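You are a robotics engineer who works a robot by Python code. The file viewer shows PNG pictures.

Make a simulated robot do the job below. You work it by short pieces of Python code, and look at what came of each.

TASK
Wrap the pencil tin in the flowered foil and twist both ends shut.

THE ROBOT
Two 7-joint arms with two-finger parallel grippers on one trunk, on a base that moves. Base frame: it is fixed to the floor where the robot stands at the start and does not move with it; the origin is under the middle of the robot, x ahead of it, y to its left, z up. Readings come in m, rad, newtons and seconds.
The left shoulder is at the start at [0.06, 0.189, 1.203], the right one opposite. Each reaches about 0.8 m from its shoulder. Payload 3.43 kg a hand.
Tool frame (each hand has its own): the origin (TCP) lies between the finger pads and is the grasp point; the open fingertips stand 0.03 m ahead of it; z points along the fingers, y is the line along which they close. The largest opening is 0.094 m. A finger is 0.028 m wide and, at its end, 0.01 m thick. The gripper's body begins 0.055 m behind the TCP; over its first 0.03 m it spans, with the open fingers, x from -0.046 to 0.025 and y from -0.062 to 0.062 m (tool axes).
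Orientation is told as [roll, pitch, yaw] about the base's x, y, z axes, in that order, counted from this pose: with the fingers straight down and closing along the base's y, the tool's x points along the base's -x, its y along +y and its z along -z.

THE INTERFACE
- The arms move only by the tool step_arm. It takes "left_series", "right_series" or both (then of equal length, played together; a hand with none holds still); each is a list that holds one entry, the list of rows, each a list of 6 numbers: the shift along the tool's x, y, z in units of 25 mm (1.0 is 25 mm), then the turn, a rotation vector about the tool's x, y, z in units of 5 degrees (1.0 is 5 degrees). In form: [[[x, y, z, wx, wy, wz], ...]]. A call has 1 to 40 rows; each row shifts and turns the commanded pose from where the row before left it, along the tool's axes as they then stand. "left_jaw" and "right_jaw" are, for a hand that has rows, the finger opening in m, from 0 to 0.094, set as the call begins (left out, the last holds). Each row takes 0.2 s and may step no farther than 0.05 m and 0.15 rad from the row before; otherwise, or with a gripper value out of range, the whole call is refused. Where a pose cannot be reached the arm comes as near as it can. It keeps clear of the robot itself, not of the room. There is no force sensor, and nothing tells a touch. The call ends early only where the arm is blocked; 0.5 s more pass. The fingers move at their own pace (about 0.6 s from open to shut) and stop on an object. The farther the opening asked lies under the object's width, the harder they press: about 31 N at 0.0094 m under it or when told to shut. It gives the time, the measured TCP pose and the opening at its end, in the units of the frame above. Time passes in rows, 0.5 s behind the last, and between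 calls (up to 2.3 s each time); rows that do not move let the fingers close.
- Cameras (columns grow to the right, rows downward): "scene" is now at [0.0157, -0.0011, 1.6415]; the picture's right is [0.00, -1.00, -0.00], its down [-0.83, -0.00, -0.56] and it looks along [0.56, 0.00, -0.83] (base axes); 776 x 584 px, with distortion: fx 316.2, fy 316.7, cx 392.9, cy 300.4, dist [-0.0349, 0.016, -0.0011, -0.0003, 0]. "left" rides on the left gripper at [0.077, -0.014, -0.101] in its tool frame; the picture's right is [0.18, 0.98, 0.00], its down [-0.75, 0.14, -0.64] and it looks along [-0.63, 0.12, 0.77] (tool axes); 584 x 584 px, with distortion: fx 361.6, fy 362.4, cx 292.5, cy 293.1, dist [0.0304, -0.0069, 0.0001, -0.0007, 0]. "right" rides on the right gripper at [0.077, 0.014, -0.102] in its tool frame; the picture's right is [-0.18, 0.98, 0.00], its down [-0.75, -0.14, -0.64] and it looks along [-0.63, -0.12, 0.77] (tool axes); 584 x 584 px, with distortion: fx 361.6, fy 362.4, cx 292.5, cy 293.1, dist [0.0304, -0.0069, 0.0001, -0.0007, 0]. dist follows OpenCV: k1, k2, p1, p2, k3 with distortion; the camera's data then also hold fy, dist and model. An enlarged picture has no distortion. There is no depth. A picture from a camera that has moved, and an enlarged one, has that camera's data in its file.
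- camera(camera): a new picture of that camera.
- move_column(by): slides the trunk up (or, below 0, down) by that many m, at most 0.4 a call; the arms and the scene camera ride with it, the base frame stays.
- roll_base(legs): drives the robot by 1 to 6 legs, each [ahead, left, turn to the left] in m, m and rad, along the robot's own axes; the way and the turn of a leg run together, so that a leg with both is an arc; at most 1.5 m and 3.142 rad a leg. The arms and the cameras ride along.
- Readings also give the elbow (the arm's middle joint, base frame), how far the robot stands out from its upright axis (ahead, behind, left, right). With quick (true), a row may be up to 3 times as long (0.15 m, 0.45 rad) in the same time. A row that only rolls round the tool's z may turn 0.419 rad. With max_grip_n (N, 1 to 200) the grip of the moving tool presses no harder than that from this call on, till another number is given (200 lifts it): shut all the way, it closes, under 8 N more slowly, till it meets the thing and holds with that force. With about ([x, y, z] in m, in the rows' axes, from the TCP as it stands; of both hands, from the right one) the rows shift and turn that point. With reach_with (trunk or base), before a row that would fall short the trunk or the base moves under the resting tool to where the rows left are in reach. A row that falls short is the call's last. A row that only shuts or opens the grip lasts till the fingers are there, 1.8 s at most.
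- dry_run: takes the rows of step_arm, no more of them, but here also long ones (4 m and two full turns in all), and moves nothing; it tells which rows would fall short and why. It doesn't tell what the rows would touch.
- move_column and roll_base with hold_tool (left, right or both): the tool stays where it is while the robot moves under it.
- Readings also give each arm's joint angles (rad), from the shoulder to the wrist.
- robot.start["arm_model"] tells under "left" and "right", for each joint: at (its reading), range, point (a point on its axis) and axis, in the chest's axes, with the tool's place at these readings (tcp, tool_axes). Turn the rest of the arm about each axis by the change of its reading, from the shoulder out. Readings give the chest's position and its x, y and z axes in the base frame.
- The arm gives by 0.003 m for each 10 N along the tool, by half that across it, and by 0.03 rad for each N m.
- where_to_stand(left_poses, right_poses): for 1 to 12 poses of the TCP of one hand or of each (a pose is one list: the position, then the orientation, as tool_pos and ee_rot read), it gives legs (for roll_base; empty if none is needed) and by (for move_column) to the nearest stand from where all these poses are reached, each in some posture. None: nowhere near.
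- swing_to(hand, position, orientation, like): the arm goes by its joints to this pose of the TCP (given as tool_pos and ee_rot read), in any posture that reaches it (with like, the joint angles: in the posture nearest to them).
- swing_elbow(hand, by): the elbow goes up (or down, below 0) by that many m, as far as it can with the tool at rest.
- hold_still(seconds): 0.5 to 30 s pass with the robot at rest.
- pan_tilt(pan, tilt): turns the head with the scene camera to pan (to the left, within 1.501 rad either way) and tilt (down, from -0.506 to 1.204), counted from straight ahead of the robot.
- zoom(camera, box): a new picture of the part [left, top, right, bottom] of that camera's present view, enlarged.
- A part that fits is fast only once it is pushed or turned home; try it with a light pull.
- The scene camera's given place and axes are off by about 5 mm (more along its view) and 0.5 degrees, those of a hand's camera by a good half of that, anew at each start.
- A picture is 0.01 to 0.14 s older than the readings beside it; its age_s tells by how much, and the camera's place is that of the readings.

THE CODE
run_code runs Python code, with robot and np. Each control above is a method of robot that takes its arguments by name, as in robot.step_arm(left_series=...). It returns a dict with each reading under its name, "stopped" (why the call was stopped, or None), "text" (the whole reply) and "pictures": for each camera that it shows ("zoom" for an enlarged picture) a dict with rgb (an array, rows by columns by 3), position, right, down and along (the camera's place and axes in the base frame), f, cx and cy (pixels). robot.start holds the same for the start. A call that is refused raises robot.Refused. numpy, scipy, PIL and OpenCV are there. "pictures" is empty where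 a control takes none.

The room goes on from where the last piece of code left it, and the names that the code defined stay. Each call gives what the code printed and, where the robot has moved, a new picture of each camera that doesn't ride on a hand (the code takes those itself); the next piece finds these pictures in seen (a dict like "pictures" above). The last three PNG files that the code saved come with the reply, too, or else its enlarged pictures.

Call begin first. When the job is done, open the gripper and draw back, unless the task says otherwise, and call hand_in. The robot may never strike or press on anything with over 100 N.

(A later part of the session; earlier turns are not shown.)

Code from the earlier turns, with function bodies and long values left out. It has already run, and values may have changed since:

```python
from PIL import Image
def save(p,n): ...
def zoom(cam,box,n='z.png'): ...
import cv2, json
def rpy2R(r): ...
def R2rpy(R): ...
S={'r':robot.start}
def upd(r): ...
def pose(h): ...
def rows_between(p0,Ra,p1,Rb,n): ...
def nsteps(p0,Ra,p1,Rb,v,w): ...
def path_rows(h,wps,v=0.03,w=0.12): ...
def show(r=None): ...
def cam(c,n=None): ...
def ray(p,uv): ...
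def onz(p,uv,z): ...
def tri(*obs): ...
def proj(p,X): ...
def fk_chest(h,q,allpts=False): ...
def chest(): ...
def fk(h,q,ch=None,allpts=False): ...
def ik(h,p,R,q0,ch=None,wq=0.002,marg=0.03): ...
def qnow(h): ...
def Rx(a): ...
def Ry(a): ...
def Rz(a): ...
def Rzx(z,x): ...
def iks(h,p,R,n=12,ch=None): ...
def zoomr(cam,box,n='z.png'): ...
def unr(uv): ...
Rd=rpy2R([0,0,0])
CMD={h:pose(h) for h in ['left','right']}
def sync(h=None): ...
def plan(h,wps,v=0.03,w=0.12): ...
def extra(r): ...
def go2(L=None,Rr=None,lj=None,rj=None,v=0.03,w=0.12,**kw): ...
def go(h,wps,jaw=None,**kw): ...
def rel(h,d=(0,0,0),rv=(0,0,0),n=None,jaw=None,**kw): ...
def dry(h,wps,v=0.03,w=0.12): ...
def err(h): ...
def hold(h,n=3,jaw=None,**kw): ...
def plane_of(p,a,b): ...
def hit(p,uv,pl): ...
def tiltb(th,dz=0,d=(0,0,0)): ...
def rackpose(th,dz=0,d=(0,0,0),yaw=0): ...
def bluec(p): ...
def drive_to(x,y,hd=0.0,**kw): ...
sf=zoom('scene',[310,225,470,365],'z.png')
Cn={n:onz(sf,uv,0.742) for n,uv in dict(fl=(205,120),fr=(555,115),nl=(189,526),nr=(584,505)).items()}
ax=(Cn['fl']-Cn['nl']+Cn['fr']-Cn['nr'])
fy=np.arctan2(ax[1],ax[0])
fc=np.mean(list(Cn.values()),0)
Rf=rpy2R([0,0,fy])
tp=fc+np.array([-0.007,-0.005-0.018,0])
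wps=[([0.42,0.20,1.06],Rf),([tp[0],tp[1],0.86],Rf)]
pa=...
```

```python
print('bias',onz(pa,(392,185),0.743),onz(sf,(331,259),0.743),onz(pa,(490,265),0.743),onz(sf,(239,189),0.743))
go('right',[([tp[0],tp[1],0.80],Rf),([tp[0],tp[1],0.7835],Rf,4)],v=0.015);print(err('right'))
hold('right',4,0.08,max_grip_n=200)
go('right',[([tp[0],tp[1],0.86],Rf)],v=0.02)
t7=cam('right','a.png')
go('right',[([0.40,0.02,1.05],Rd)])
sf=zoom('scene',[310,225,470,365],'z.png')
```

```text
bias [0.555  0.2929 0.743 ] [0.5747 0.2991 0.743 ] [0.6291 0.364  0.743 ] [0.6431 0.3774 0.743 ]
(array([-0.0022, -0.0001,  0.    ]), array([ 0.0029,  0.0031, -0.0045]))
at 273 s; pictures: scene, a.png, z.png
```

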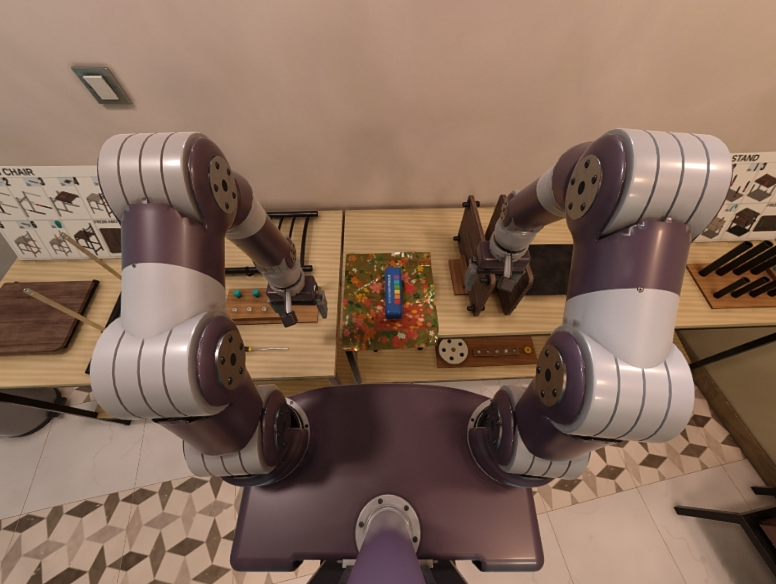

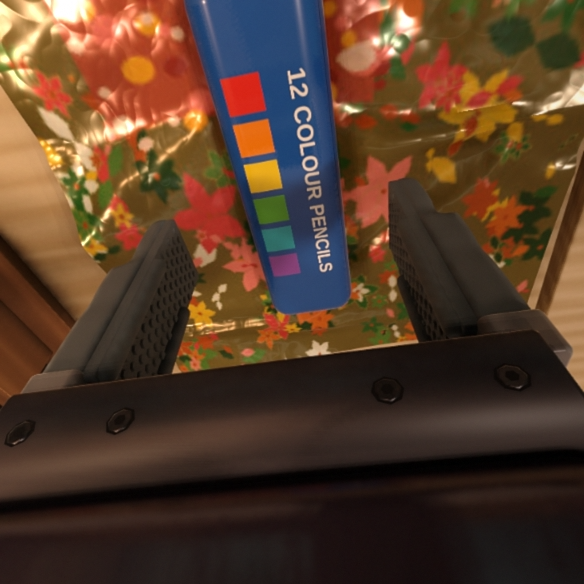

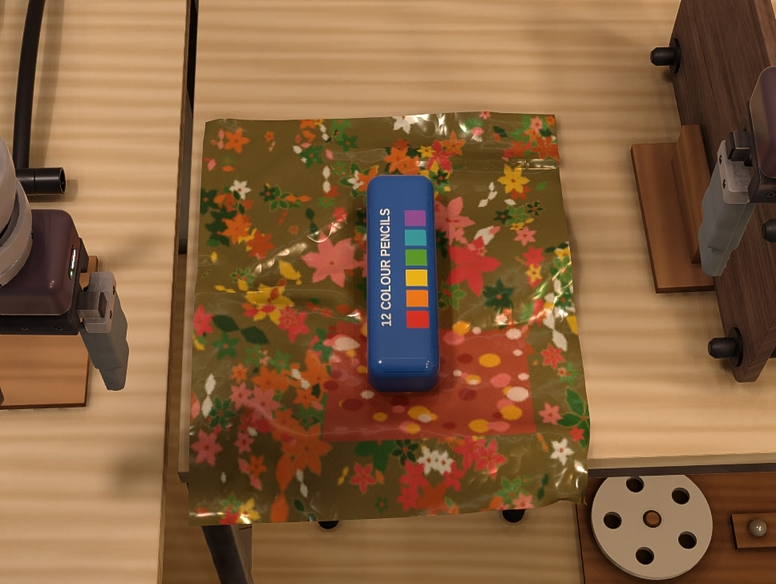

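```python
print('red',onz(sf,(418,319),0.786),onz(t7,(242,93),0.786));print('purple',onz(sf,(415,218),0.786),onz(t7,(285,264),0.786))
print('near',onz(sf,(405,519),0.742),'far',onz(sf,(403,116),0.742),'L',onz(sf,(194,310),0.742),'R',onz(sf,(576,300),0.742))
print('white far flower',onz(sf,(402,124),0.742),onz(t7,(318,349),0.742),tri((sf,(402,124)),(t7,(318,349))))
Rl=rpy2R([0,-0.15,0.02])
wps=[([0.42,0.30,0.92],Rl),([0.50,0.14,0.84],Rl)]
if dry('left',wps):
    go('left',wps,jaw=0.05);show();print(err('left'))
    e1=cam('left','a.png')
```

```text
red [0.4949 0.2301 0.786 ] [0.483 0.218 0.786]
purple [0.5854 0.232  0.786 ] [0.5743 0.2203 0.786 ]
near [0.3539 0.2397 0.742 ] far [0.7204 0.2414 0.742 ] L [0.5276 0.4059 0.742 ] R [0.5373 0.1044 0.742 ]
white far flower [0.7117 0.2423 0.742 ] [0.7038 0.227  0.742 ] (array([0.7129, 0.2344, 0.737 ]), [0.0082, 0.0082])
left 13 every row is in reach
t 276.9 stopped None
  left [0.5009, 0.1414, 0.8392] [-0.003, -0.15, 0.021] w 0.0498 q [-0.621, 1.161, 0.428, 0.876, -0.166, 0.562, 0.775]
  right [0.4003, 0.0172, 1.05] [0.001, 0.002, 0.004] w 0.0803 q [0.106, 0.129, 0.613, 1.792, 0.002, 0.607, -0.112]
(array([ 0.0009,  0.0014, -0.0008]), array([-0.003 , -0.0001,  0.0006]))
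at 277 s; pictures: scene, a.png
```

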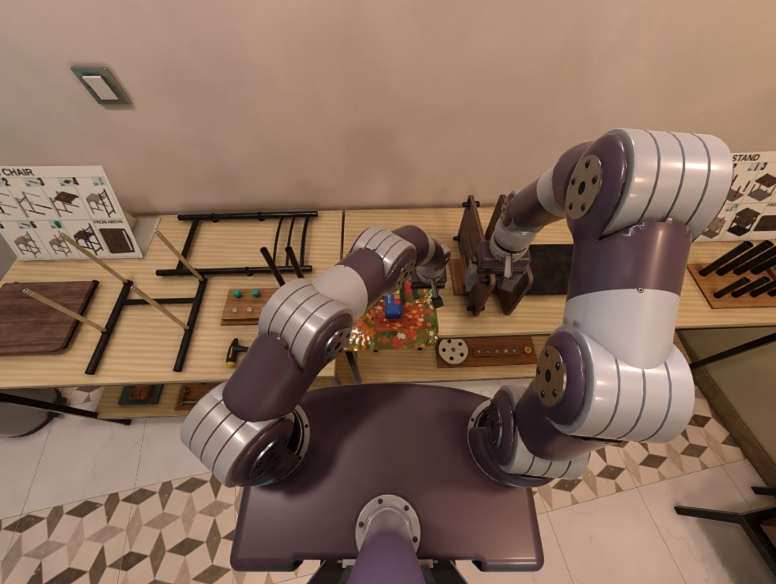

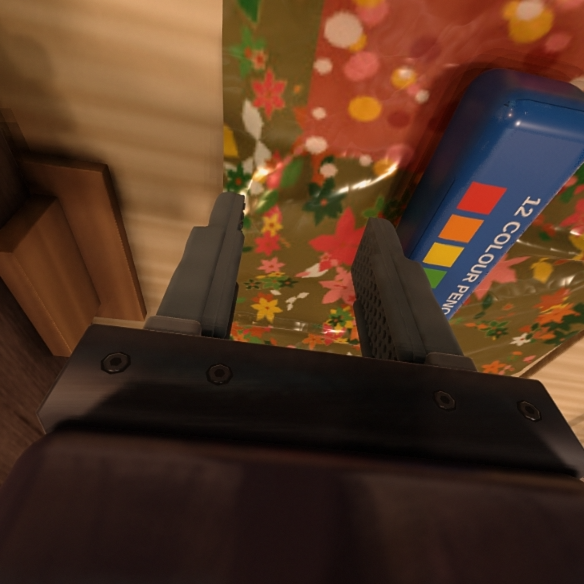

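```python
go('left',[([0.50,0.105,0.845],Rl)])
e2=cam('left','b.png')
sift=cv2.SIFT_create(contrastThreshold=0.015)
def stereo(p,q,maxv=None,ratio=0.8,tol=0.0015):
    ks=[]
    for x in (p,q):
        g=cv2.cvtColor(x['rgb'],cv2.COLOR_RGB2GRAY);g=cv2.createCLAHE(2.0,(4,4)).apply(g)
        m=None
        if maxv: m=np.zeros(g.shape,np.uint8);m[:maxv]=255
        ks.append(sift.detectAndCompute(g,m))
    ms=cv2.BFMatcher().knnMatch(ks[0][1],ks[1][1],k=2);out=[]
    for a,b in ms:
        if a.distance<ratio*b.distance:
            u,v=ks[0][0][a.queryIdx].pt,ks[1][0][a.trainIdx].pt
            if np.hypot(u[0]-v[0],u[1]-v[1])<3: continue
            X,res=tri((p,u),(q,v))
            if max(res)<tol and 0.7<X[2]<1.3: out.append((*X,*u))
    return np.array(out)
P=stereo(e1,e2,330)
P=P[np.argsort(P[:,1])]
print(np.unique(np.round(P[P[:,1]<0.14][:,:3],3),axis=0))
```

```text
[[0.382 0.097 0.956]
 [0.389 0.095 0.961]
 [0.453 0.105 0.732]
 [0.453 0.11  0.735]
 [0.454 0.108 0.735]
 [0.458 0.092 0.729]
 [0.464 0.11  0.892]
 [0.464 0.117 0.737]
 [0.467 0.117 0.736]
 [0.468 0.112 0.738]
 [0.47  0.122 0.737]
 [0.473 0.115 0.74 ]
 [0.473 0.12  0.738]
 [0.474 0.124 0.736]
 [0.475 0.127 0.736]
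 [0.476 0.123 0.735]
 [0.477 0.117 0.736]
 [0.481 0.123 0.736]
 [0.482 0.116 0.737]
 [0.483 0.125 0.736]
 [0.484 0.113 0.739]
 [0.484 0.123 0.736]
 [0.485 0.115 0.737]
 [0.485 0.129 0.735]
 [0.486 0.121 0.737]
 [0.486 0.127 0.735]
 [0.486 0.13  0.737]
 [0.486 0.135 0.736]
 [0.487 0.119 0.736]
 [0.487 0.127 0.735]
 [0.489 0.126 0.736]
 [0.49  0.121 0.736]
 [0.491 0.108 0.736]
 [0.493 0.123 0.735]
 [0.493 0.125 0.735]
 [0.502 0.121 0.735]
 [0.52  0.105 0.743]
 [0.524 0.104 0.743]
 [0.533 0.014 0.729]
 [0.539 0.019 0.747]
 [0.54  0.036 0.732]
 [0.541 0.033 0.746]
 [0.55  0.14  0.755]
 [0.551 0.13  0.755]
 [0.552 0.133 0.755]
 [0.552 0.136 0.754]
 [0.554 0.129 0.756]
 [0.563 0.127 0.756]
 [0.575 0.137 0.752]
 [0.581 0.132 0.753]
 [0.583 0.14  0.751]
 [0.594 0.134 0.748]
 [0.612 0.128 0.741]
 [0.617 0.129 0.739]
 [0.621 0.133 0.738]
 [0.622 0.127 0.738]
 [0.638 0.14  0.736]
 [0.641 0.133 0.733]
 [0.648 0.134 0.735]
 [0.654 0.014 0.75 ]]
at 278 s; pictures: scene, b.png
```

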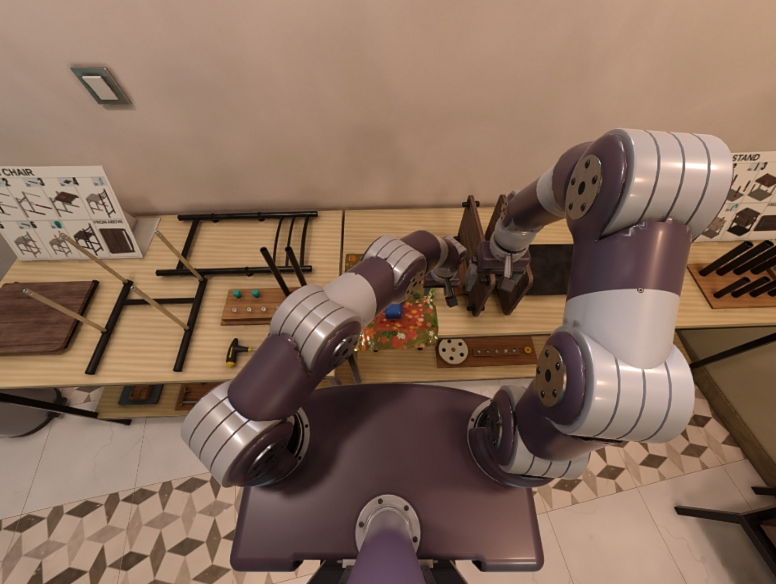

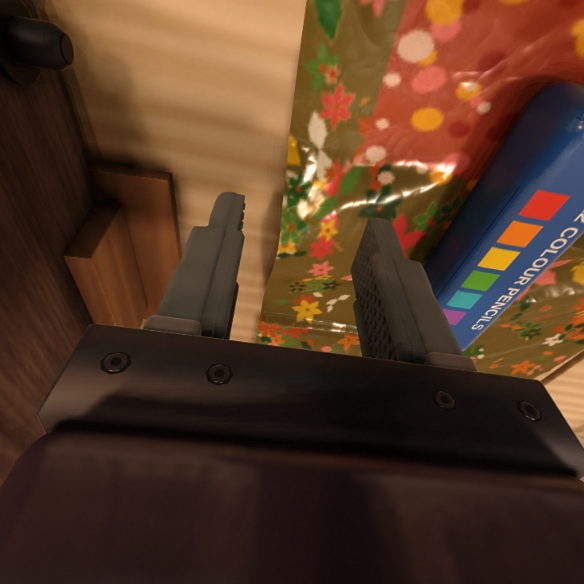

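```python
print(onz(e2,(283,190),0.748),onz(e2,(292,120),0.742),onz(e2,(272,270),0.742))
print('tin',onz(e2,(546,206),0.786),onz(e2,(463,299),0.786))
Rl=rpy2R([0,-0.2,0.02])
wps=[([0.526,0.118,0.80],Rl),([0.526,0.118,0.772],Rl)]
if dry('left',wps):
    go('left',wps[:1],jaw=0.04,v=0.015);show();print(err('left'))
    e3=cam('left','a.png')
```

```text
[0.5289 0.102  0.748 ] [0.4913 0.0995 0.742 ] [0.6013 0.1068 0.742 ]
tin [0.4868 0.2222 0.786 ] [0.5558 0.2213 0.786 ]
left 3 every row is in reach
t 279.0 stopped None
  left [0.5267, 0.1198, 0.7991] [0.002, -0.198, 0.021] w 0.0395 q [-0.639, 1.454, 0.272, 0.623, -0.204, 0.644, 0.813]
  right [0.4004, 0.0173, 1.05] [0.001, 0.002, 0.004] w 0.0803 q [0.106, 0.129, 0.613, 1.792, 0.002, 0.606, -0.112]
(array([ 0.0007,  0.0018, -0.0009]), array([0.0019, 0.002 , 0.0014]))
at 279 s; pictures: scene, a.png
```

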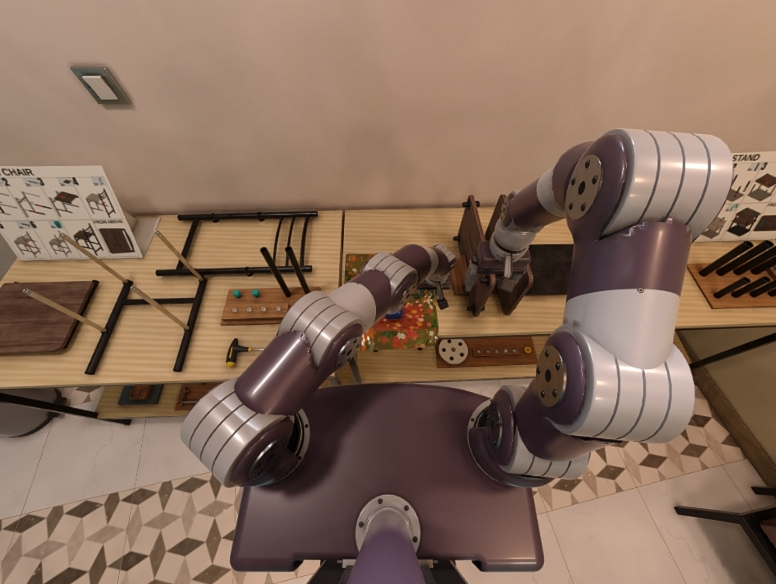

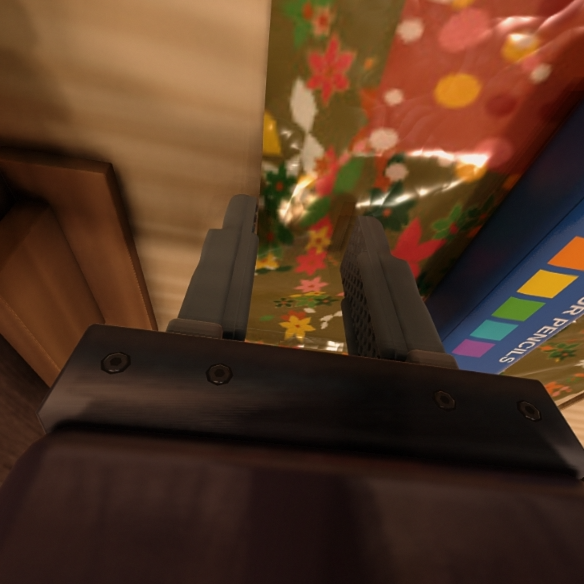

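```python
y0=0.116
go('left',[([0.526,y0,0.778],Rl,4),([0.526,y0,0.7715],Rl,3)]);print(err('left'))
ims=[cam('left','a.png')['rgb']]
for w in [0.028,0.016,0.0]:
    go('left',[([0.526,y0+(0.04-w)/2*0.8,0.7715],Rl,2),(None,None,1)],jaw=w);print(S['r']['left_gripper_width'],err('left'))
    ims.append(cam('left','a.png')['rgb'])
Image.fromarray(np.vstack([np.hstack([i[:400] for i in ims[:2]]),np.hstack([i[:400] for i in ims[2:]])])).save('ab.png')
```

```text
(array([-0.0004,  0.0017,  0.0019]), array([0.0039, 0.0001, 0.0018]))
0.0284 (array([ 0.0006, -0.0007,  0.0012]), array([-0.002 ,  0.001 , -0.0004]))
0.015 (array([ 0.0002, -0.0013,  0.0012]), array([-0.002 ,  0.001 ,  0.0016]))
0.0015 (array([ 0.0008, -0.0012,  0.0016]), array([-0.0039,  0.0009,  0.0012]))
at 283 s; pictures: scene, a.png, ab.png
```

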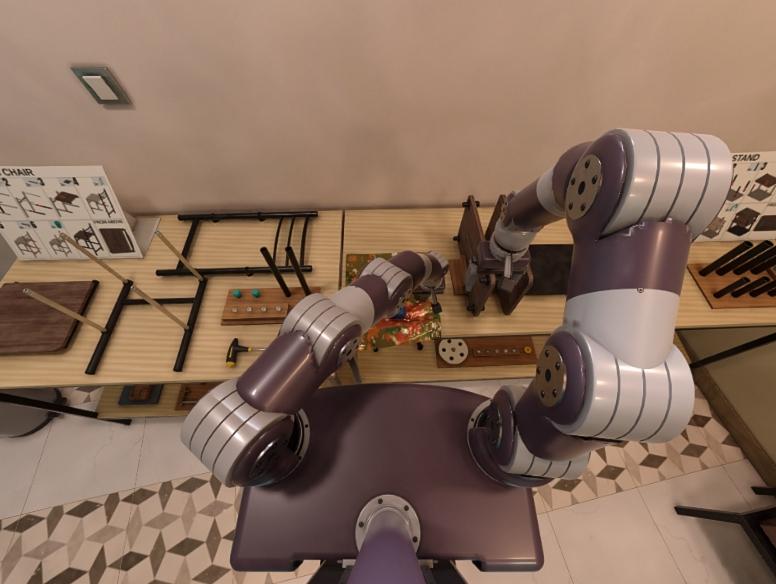

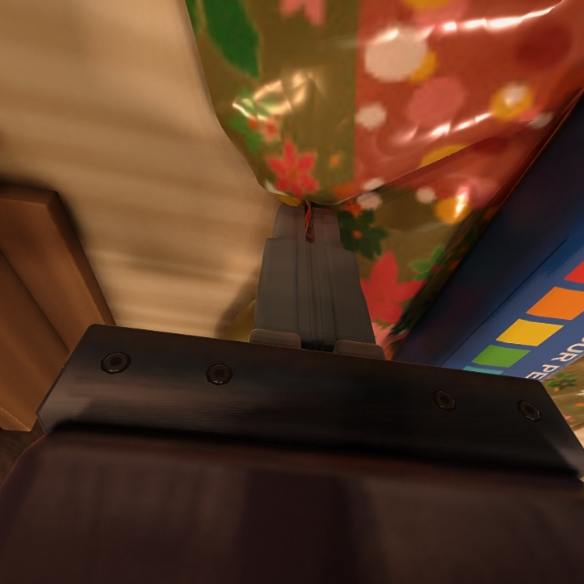

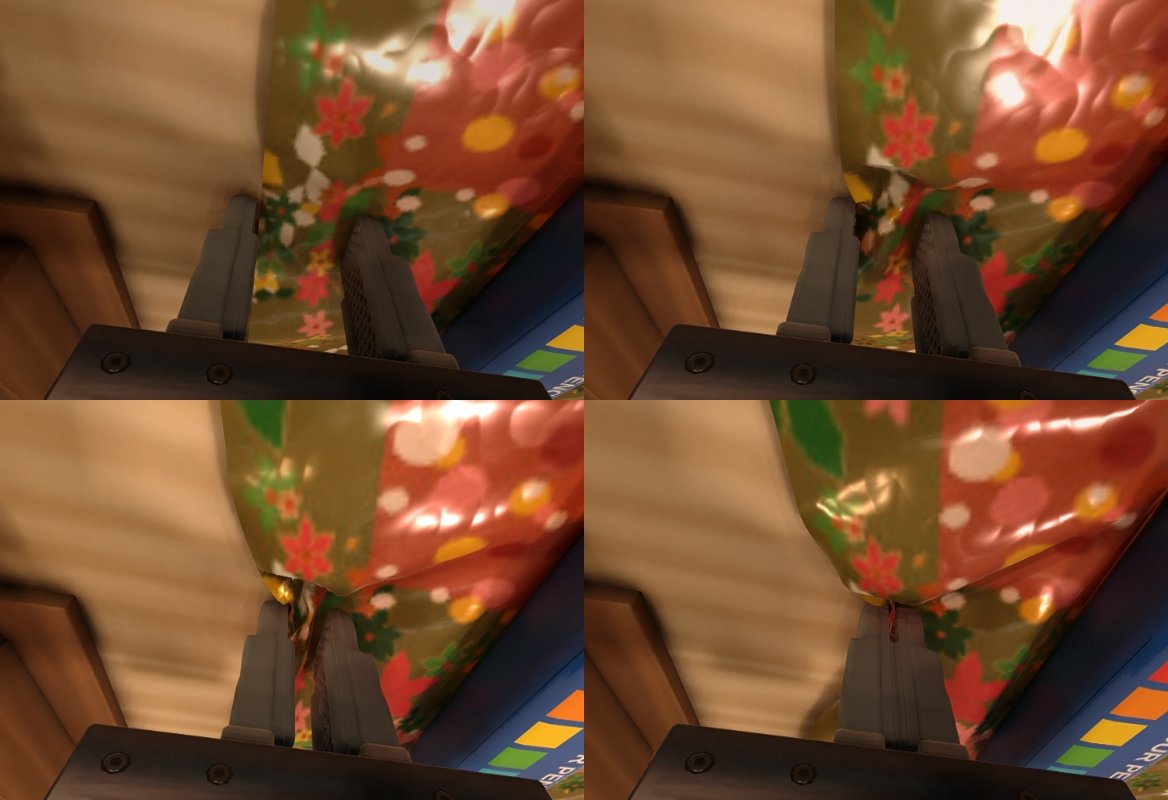

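```python
y1=CMD['left'][0][1]
go('left',[([0.526,y1+0.005,0.80],Rl,5),([0.526,y1+0.022,0.825],Rl,5)]);print(err('left'),S['r']['left_gripper_width'])
Rv=Rzx([0.5,0.25,-0.8],[-1,0,0])
wps=[([0.34,0.03,0.98],Rv),([0.35,0.07,0.86],Rv)]
if dry('right',wps):
    go('right',wps,jaw=0.094);show()
    pa=cam('right','a.png');Image.fromarray(pa['rgb'][::-1,::-1]).save('a.png')
pb=cam('left','b.png')
```

```text
(array([ 0.    , -0.0003, -0.0013]), array([-0.002 ,  0.003 ,  0.0016])) 0.0015
right 11 every row is in reach
t 288.8 stopped None
  left [0.5259, 0.1537, 0.8237] [-0.002, -0.197, 0.022] w 0.0015 q [-0.581, 1.154, 0.424, 0.86, -0.215, 0.546, 0.777]
  right [0.3499, 0.07, 0.8595] [0.344, -0.511, -0.181] w 0.0941 q [0.192, 0.159, 1.428, 1.681, 2.588, 0.714, -2.717]
at 289 s; pictures: scene, a.png, b.png
```

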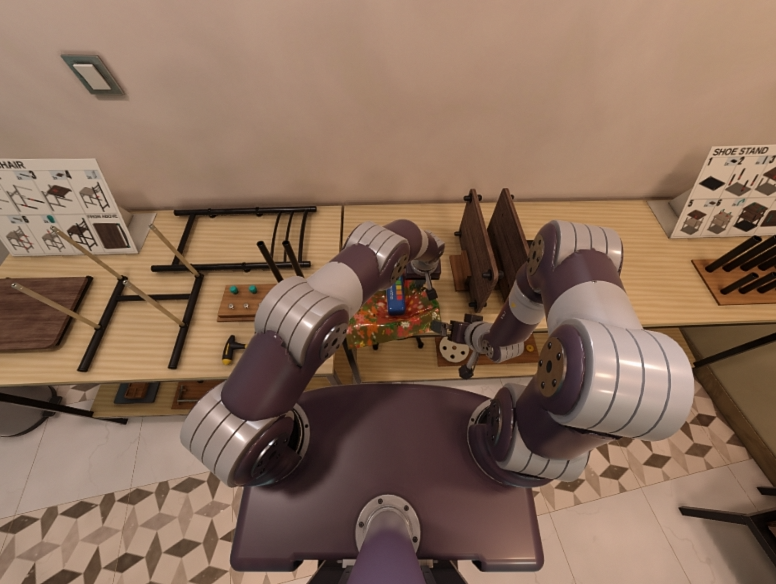

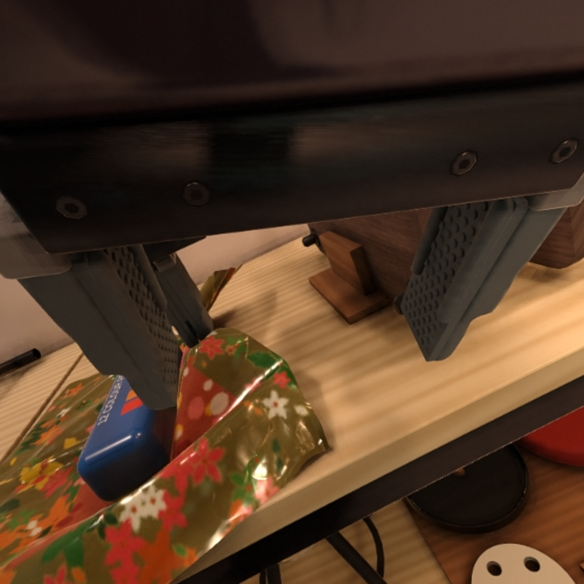

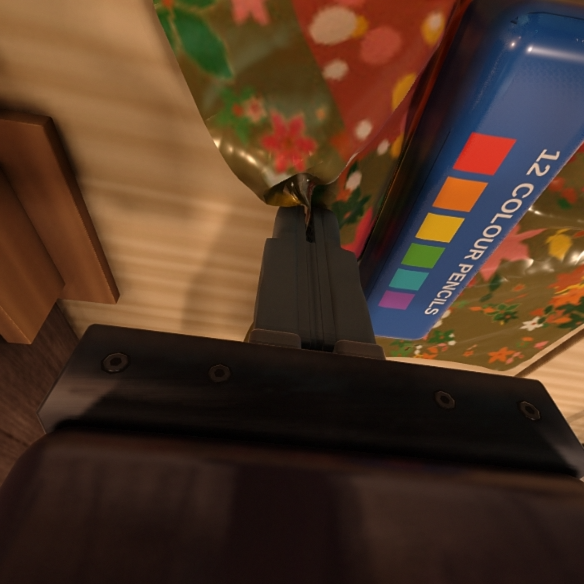

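```python
sf=zoom('scene',[335,245,465,360],'z.png')
zc=zoomr('right',[230,0,584,354],'zc.png')
```

```text
at 289 s; pictures: z.png, zc.png
```

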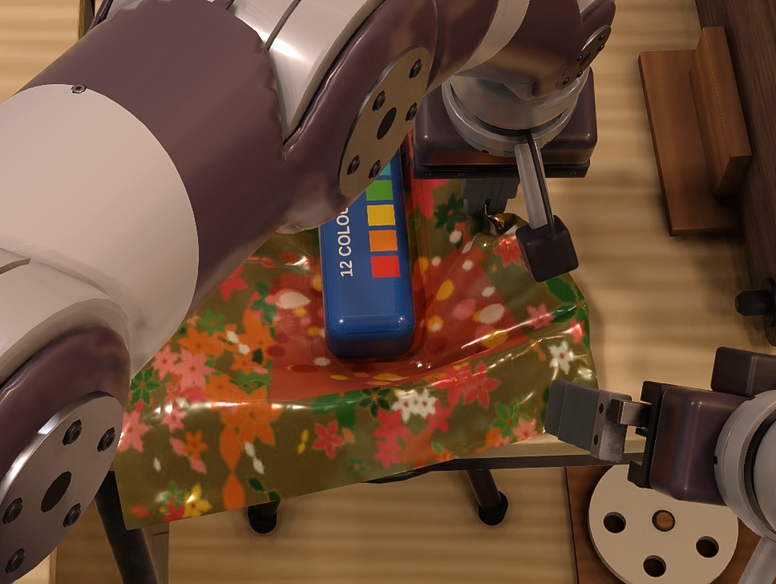

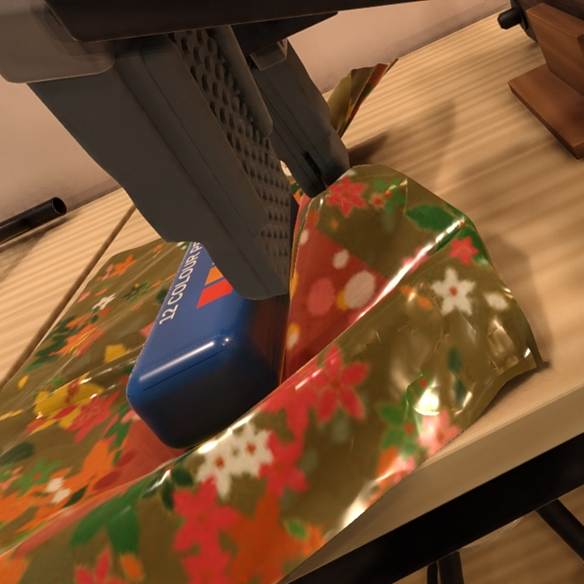

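```python
zc=zoomr('right',[335,245,415,325],'zc.png')
go('left',[([0.526,y1+0.003,0.80],Rl,5),([0.526,y1-0.004,0.778],Rl,5)])
hold('left',4,0.035)
go('left',[([0.526,y1-0.008,0.84],Rl,6),([0.44,0.36,0.98],Rd)])
sf=zoom('scene',[310,225,470,365],'z.png')
pa=cam('right','a.png');Image.fromarray(pa['rgb'][::-1,::-1]).save('a.png')
```

```text
at 296 s; pictures: scene, zc.png, z.png, a.png
```

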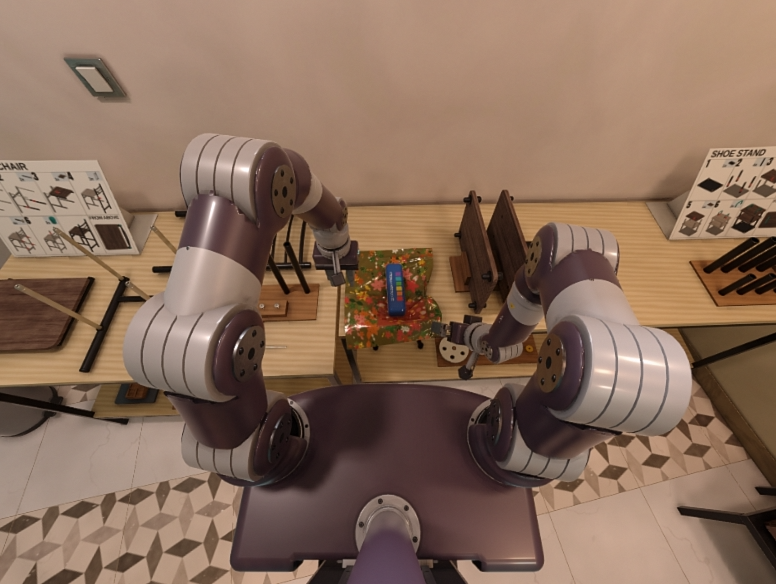

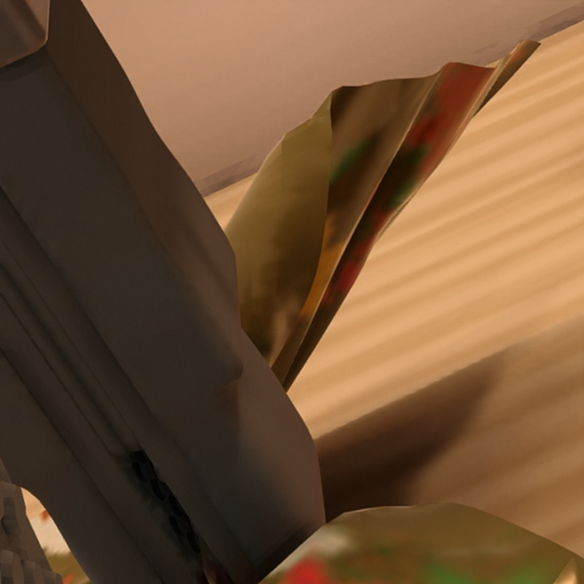

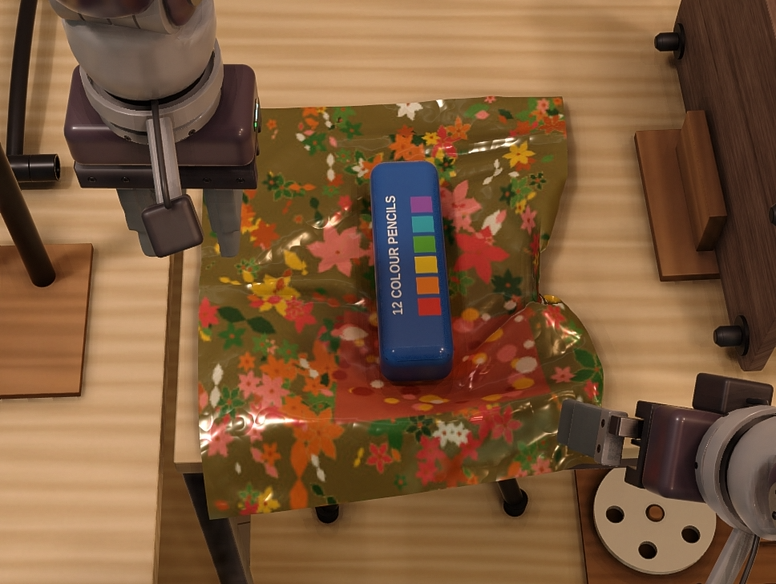

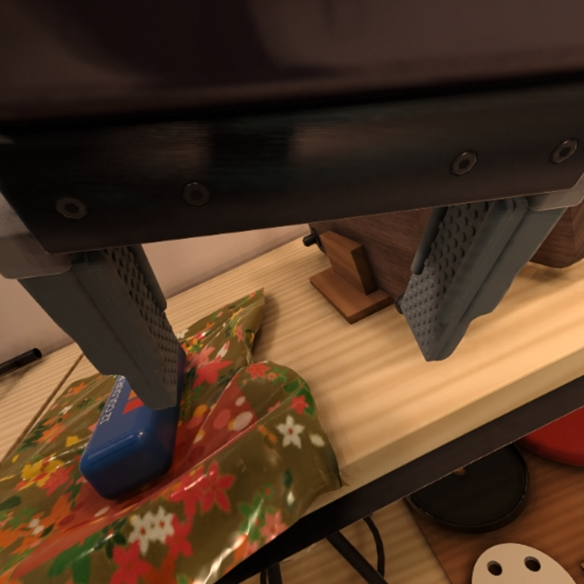

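```python
go('right',[([0.33,0.02,1.0],Rv),([0.36,-0.05,1.05],Rd)])
def gmask(c,w):
    m=np.ones((584,584),np.uint8)
    return m
def views(h,pts,R):
    V=[]
    for p in pts:
        go(h,[(p,R)]);V.append(cam(h,'tmp.png'))
    return V
def sweep(V,xr,yr,zr,res=0.002,dz=0.0015,win=9,vmax=185):
    xs=np.arange(*xr,res);ys=np.arange(*yr,res);X,Y=np.meshgrid(xs[::-1],ys[::-1],indexing='ij')
    zs=np.arange(*zr,dz);best=np.full(X.shape,-2.);bz=np.zeros(X.shape);bc=np.zeros(X.shape+(3,))
    ims=[cv2.GaussianBlur(v['rgb'],(0,0),1.0).astype(np.float32) for v in V]
    for z in zs:
        P=np.stack([X,Y,np.full_like(X,z)],-1).reshape(-1,3);W=[];M=[]
        for v,im in zip(V,ims):
            c=(P-v['position'])@np.array([v['right'],v['down'],v['along']]).T
            x=c[:,0]/c[:,2];y=c[:,1]/c[:,2];r2=x*x+y*y;k=1+v['dist'][0]*r2+v['dist'][1]*r2*r2
            u=(x*k*v['f']+v['cx']).reshape(X.shape).astype(np.float32);w_=(y*k*v['fy']+v['cy']).reshape(X.shape).astype(np.float32)
            W.append(cv2.remap(im,u,w_,cv2.INTER_LINEAR))
            M.append((u>0)&(u<583)&(w_>0)&((w_<175)|((u>195)&(u<390)&(w_<325))))
        N=[]
        for w in W:
            f=np.log(w+20);f=f-f.mean(-1,keepdims=True)*0.7
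            mu=cv2.blur(f,(win,win));N.append((f,mu,np.sqrt((cv2.blur(f*f,(win,win))-mu*mu).sum(-1).clip(0)+1e-4)))
        sc=np.zeros(X.shape);cnt=np.zeros(X.shape)
        for i in range(len(V)):
            for j in range(i):
                n=(cv2.blur(N[i][0]*N[j][0],(win,win))-N[i][1]*N[j][1]).sum(-1)/N[i][2]/N[j][2];m=M[i]&M[j]
                sc+=n*m;cnt+=m
        sc=sc/(cnt+0.3);b=sc>best;best[b]=sc[b];bz[b]=z
        col=sum(w*m[...,None] for w,m in zip(W,M))/np.maximum(sum(m*1. for m in M),1)[...,None];bc[b]=col[b]
    return dict(xs=xs[::-1],ys=ys[::-1],z=bz,s=best,c=bc)
def showmap(H,n='h.png',z0=0.735,z1=0.80,smin=0.45,k=3):
    g=((H['z']-z0)/(z1-z0)).clip(0,1);im=cv2.applyColorMap((g*255).astype(np.uint8),cv2.COLORMAP_TURBO)[...,::-1].copy();im[H['s']<smin]=0
    out=[]
    for a in (H['c'].astype(np.uint8),im):
        a=cv2.resize(a,None,fx=k,fy=k,interpolation=cv2.INTER_NEAREST)
        for x in np.arange(0.2,1,0.05):
            i=int((H['xs'][0]-x)/(H['xs'][0]-H['xs'][1])*k)
            if 0<=i<a.shape[0]: cv2.line(a,(0,i),(12,i),(255,255,255),1);cv2.putText(a,'%.2f'%x,(14,i+4),0,0.4,(255,255,255))
        for y in np.arange(-0.2,0.7,0.05):
            j=int((H['ys'][0]-y)/(H['ys'][0]-H['ys'][1])*k)
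            if 0<=j<a.shape[1]: cv2.line(a,(j,0),(j,12),(255,255,255),1);cv2.putText(a,'%.2f'%y,(j-14,24),0,0.4,(255,255,255))
        out.append(a)
    bar=cv2.applyColorMap(np.repeat(np.linspace(255,0,out[0].shape[0]).astype(np.uint8)[:,None],50,1),cv2.COLORMAP_TURBO)[...,::-1].copy()
    for z in np.arange(0.74,z1,0.01): cv2.putText(bar,'%.2f'%z,(4,int((1-(z-z0)/(z1-z0))*bar.shape[0])+4),0,0.4,(255,255,255))
    Image.fromarray(np.hstack(out+[bar])).save(n)
Rs=rpy2R([0,0,0])
def scan():
    return views('left',[[0.39,0.34,0.95],[0.39,0.26,0.95],[0.39,0.18,0.95],[0.47,0.18,0.95],[0.47,0.26,0.95],[0.47,0.34,0.95]],Rs)
go('left',[([0.39,0.34,0.95],Rs)],jaw=0.094)
V=scan()
H=sweep(V,(0.32,0.80),(0.05,0.45),(0.71,0.81));showmap(H)
save(V[1],'a.png')
```

```text
at 307 s; pictures: scene, tmp.png, h.png, a.png
```

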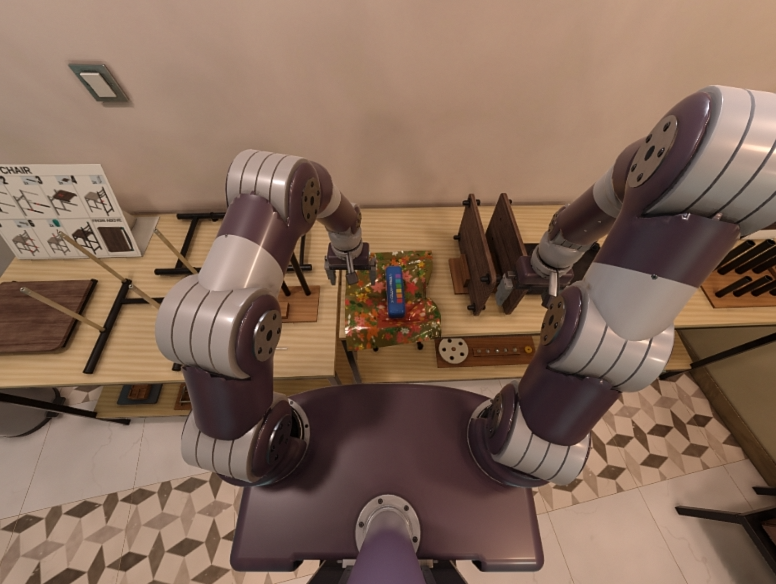

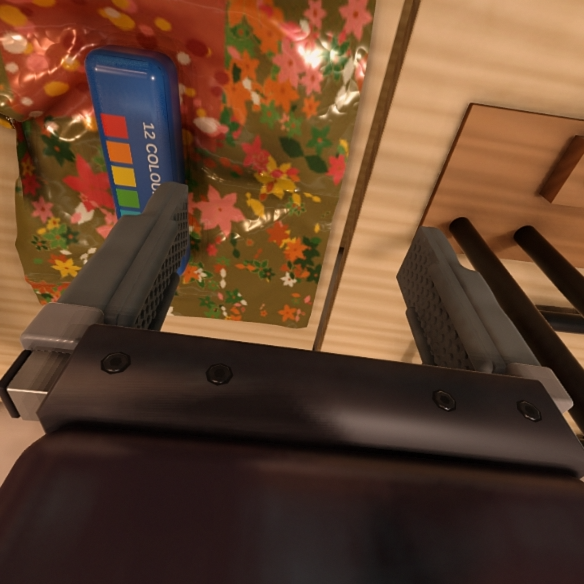

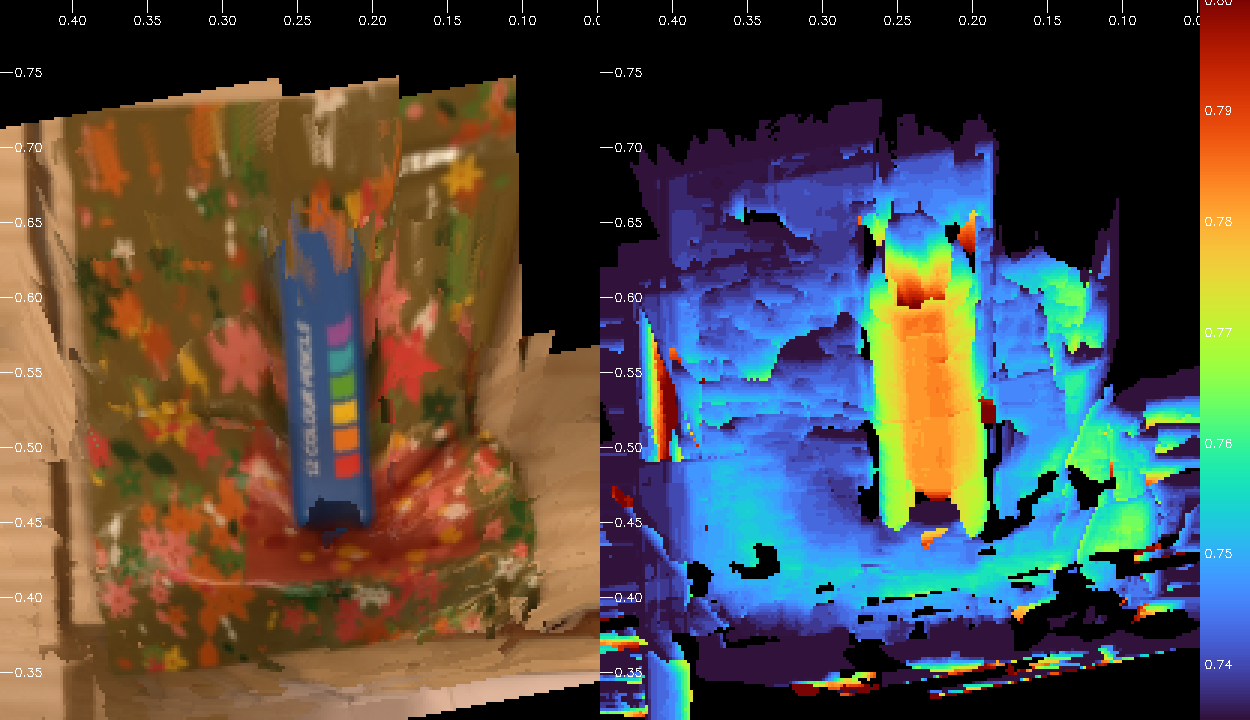

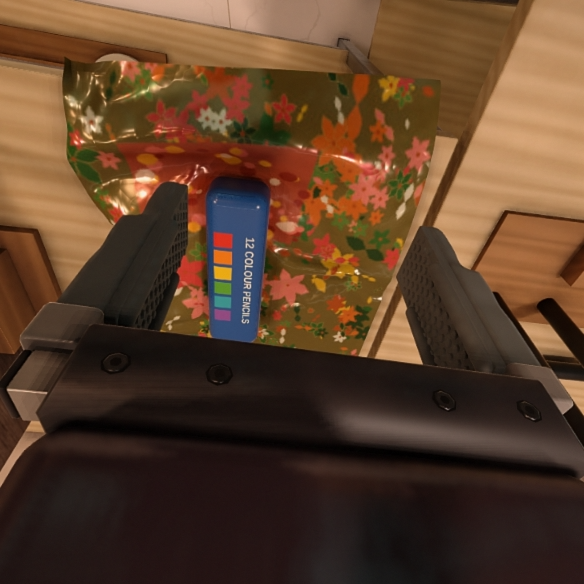

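```python
red=onz(V[5],(115,127),0.786);print(red,onz(V[1],(223,241),0.786),onz(V[1],(223,314),0.786))
Ra=rpy2R([0,0,0.07])
go('left',[([0.50,0.226,0.84],Ra)],jaw=0.085)
go('left',[([0.50,0.226,0.78],Ra,5),([0.50,0.226,0.7708],Ra,3)]);print(err('left'))
pa=cam('left','a.png')
wps=[([0.555,0.232,0.7708],Ra,12)]
if dry('left',wps):
    go('left',wps);print(err('left'))
go('left',[(CMD['left'][0]+[0,0,0.07],Ra),([0.42,0.45,0.98],Rd)])
sf=zoom('scene',[310,215,470,355],'z.png')
```

```text
[0.4865 0.22   0.786 ] [0.4869 0.2185 0.786 ] [0.5725 0.224  0.786 ]
(array([-0.0002,  0.0002,  0.0007]), array([0.0027, 0.0042, 0.006 ]))
left 12 every row is in reach
(array([-0.0005,  0.0008,  0.0006]), array([0.0016, 0.0061, 0.004 ]))
at 316 s; pictures: scene, a.png, z.png
```

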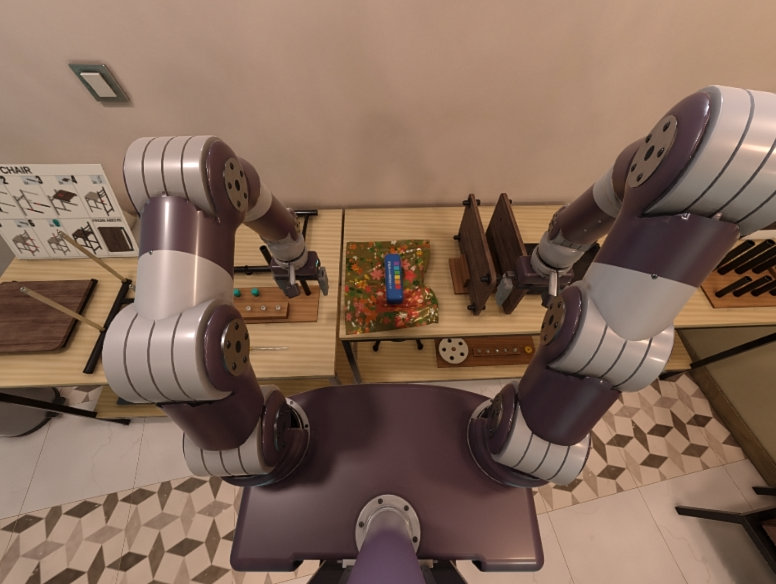

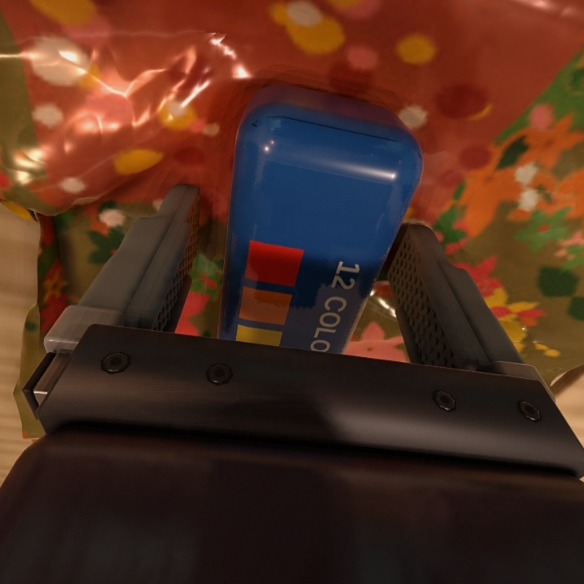

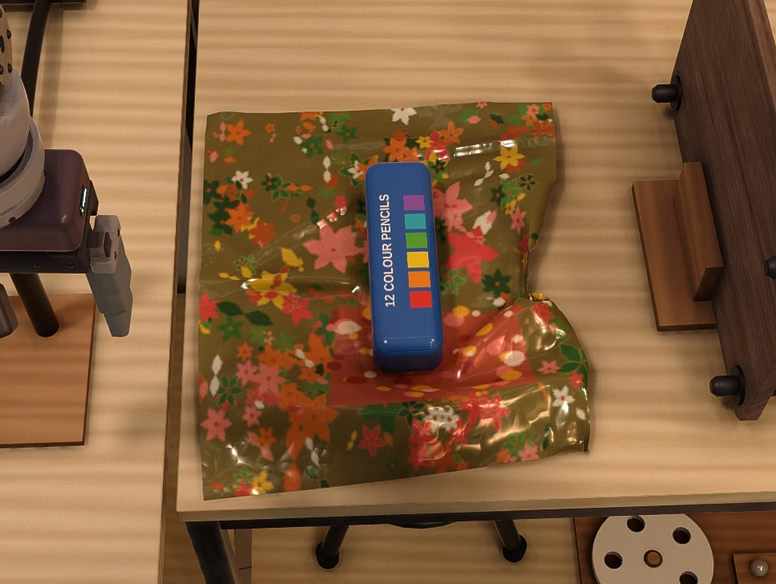

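```python
def iron(h,x,y,yaw,w0,w1,z=0.7718,zup=0.815,step=0.012,R=None):
    R=rpy2R([0,0,yaw]) if R is None else R
    r=go(h,[([x,y,zup],R)],jaw=w0)
    if r['bad']: return r
    r=go(h,[([x,y,0.78],R,4),([x,y,z],R,2)])
    if r['bad']: return r
    e=err(h)[0][2]
    for w in np.linspace(w0,w1,int(np.ceil((w1-w0)/step))+1)[1:]: hold(h,1,float(w))
    print('iron',x,y,round(e,4),err(h)[0],S['r'][h+'_gripper_width'])
    return go(h,[([x,y,zup],R,3)])
go('left',[([0.36,0.50,1.0],Rd)])
Rq=rpy2R([0,0,-np.pi/2+0.1])
wps=[([0.40,0.10,1.05],Rd),([0.44,0.15,0.92],Rq),([0.48,0.135,0.83],Rq)]
if dry('right',wps):
    go('right',wps,jaw=0.03);print(err('right'));sync('right')
    iron('right',0.487,0.135,-np.pi/2+0.1,0.03,0.094)
    pa=cam('right','a.png')
    iron('right',0.455,0.18,-np.pi/2+0.1,0.02,0.08)
    go('right',[([0.40,0.13,0.95],Rq)])
    pb=cam('right','b.png')
sf=zoom('scene',[310,215,470,355],'z.png')
```

```text
right 23 every row is in reach
(array([-0.0005, -0.001 ,  0.0004]), array([-0.0032,  0.0017, -0.0002]))
iron 0.487 0.135 -0.0003 [-0.0009 -0.001   0.0001] 0.0936
iron 0.455 0.18 -0.0001 [-0.0012 -0.0005  0.001 ] 0.0797
at 344 s; pictures: scene, a.png, b.png, z.png
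```

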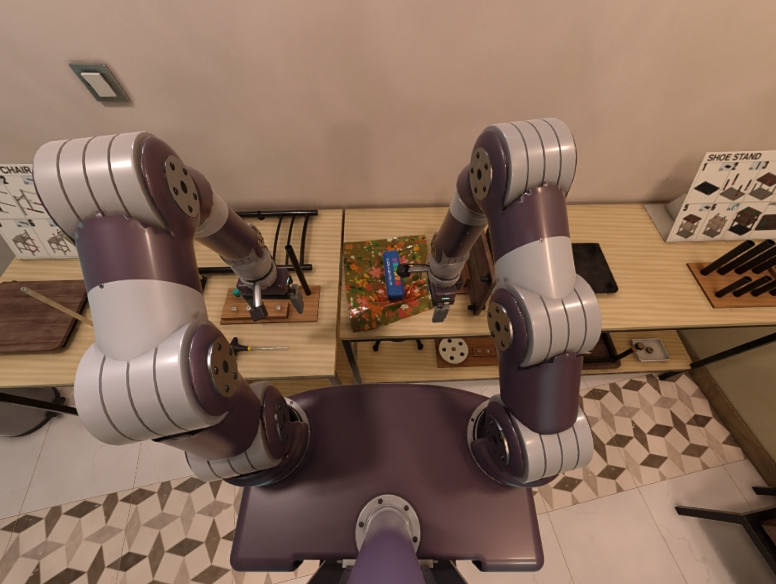

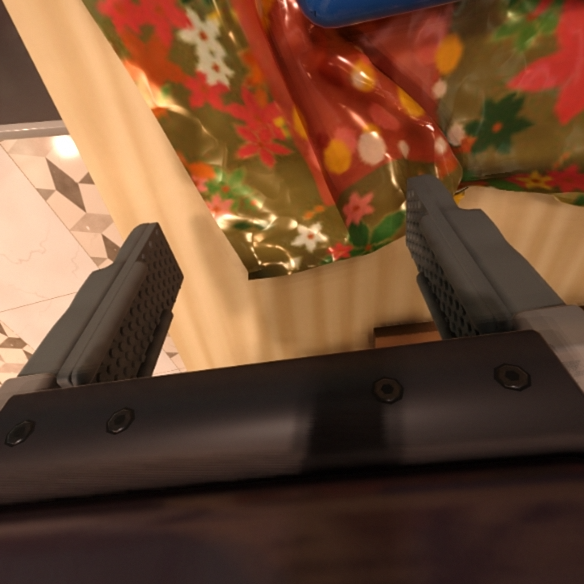

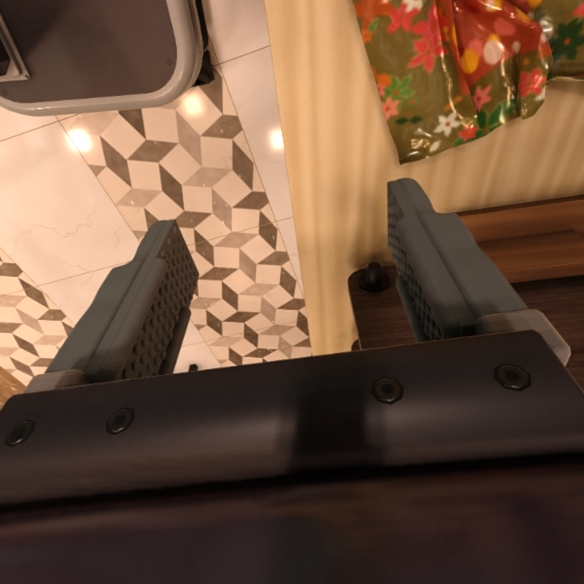

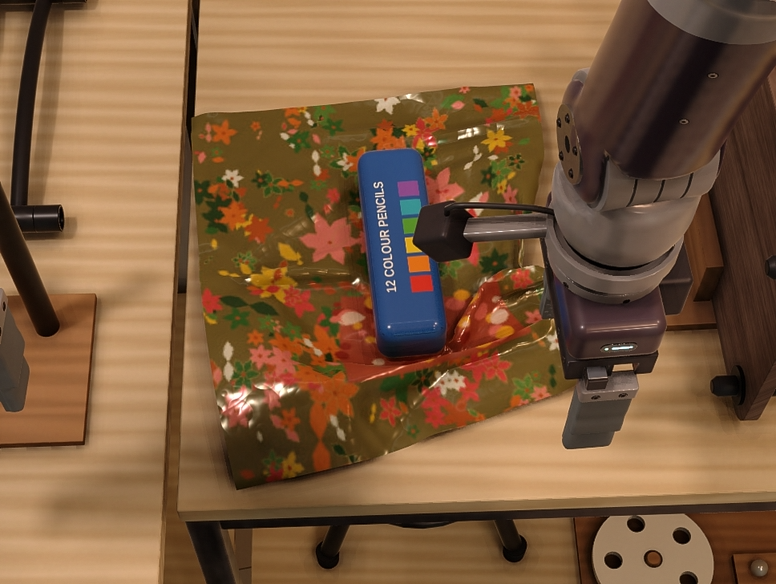

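```python
go('right',[([0.38,0.08,1.03],None),([0.36,-0.05,1.05],Rd)])
def scan(xs=(0.42,0.50)):
    return views('left',[[xs[0],0.34,0.95],[xs[0],0.26,0.95],[xs[0],0.18,0.95],[xs[1],0.16,0.95],[xs[1],0.24,0.95],[xs[1],0.32,0.95]],Rs)
V=scan()
H=sweep(V,(0.34,0.82),(0.05,0.45),(0.725,0.80));showmap(H)
Image.fromarray(V[2]['rgb'][::-1,::-1]).save('a.png')
go('left',[([0.36,0.50,1.0],Rd)])
sf=zoom('scene',[325,225,455,345],'z.png')
```

```text
at 358 s; pictures: scene, h.png, a.png, z.png
```

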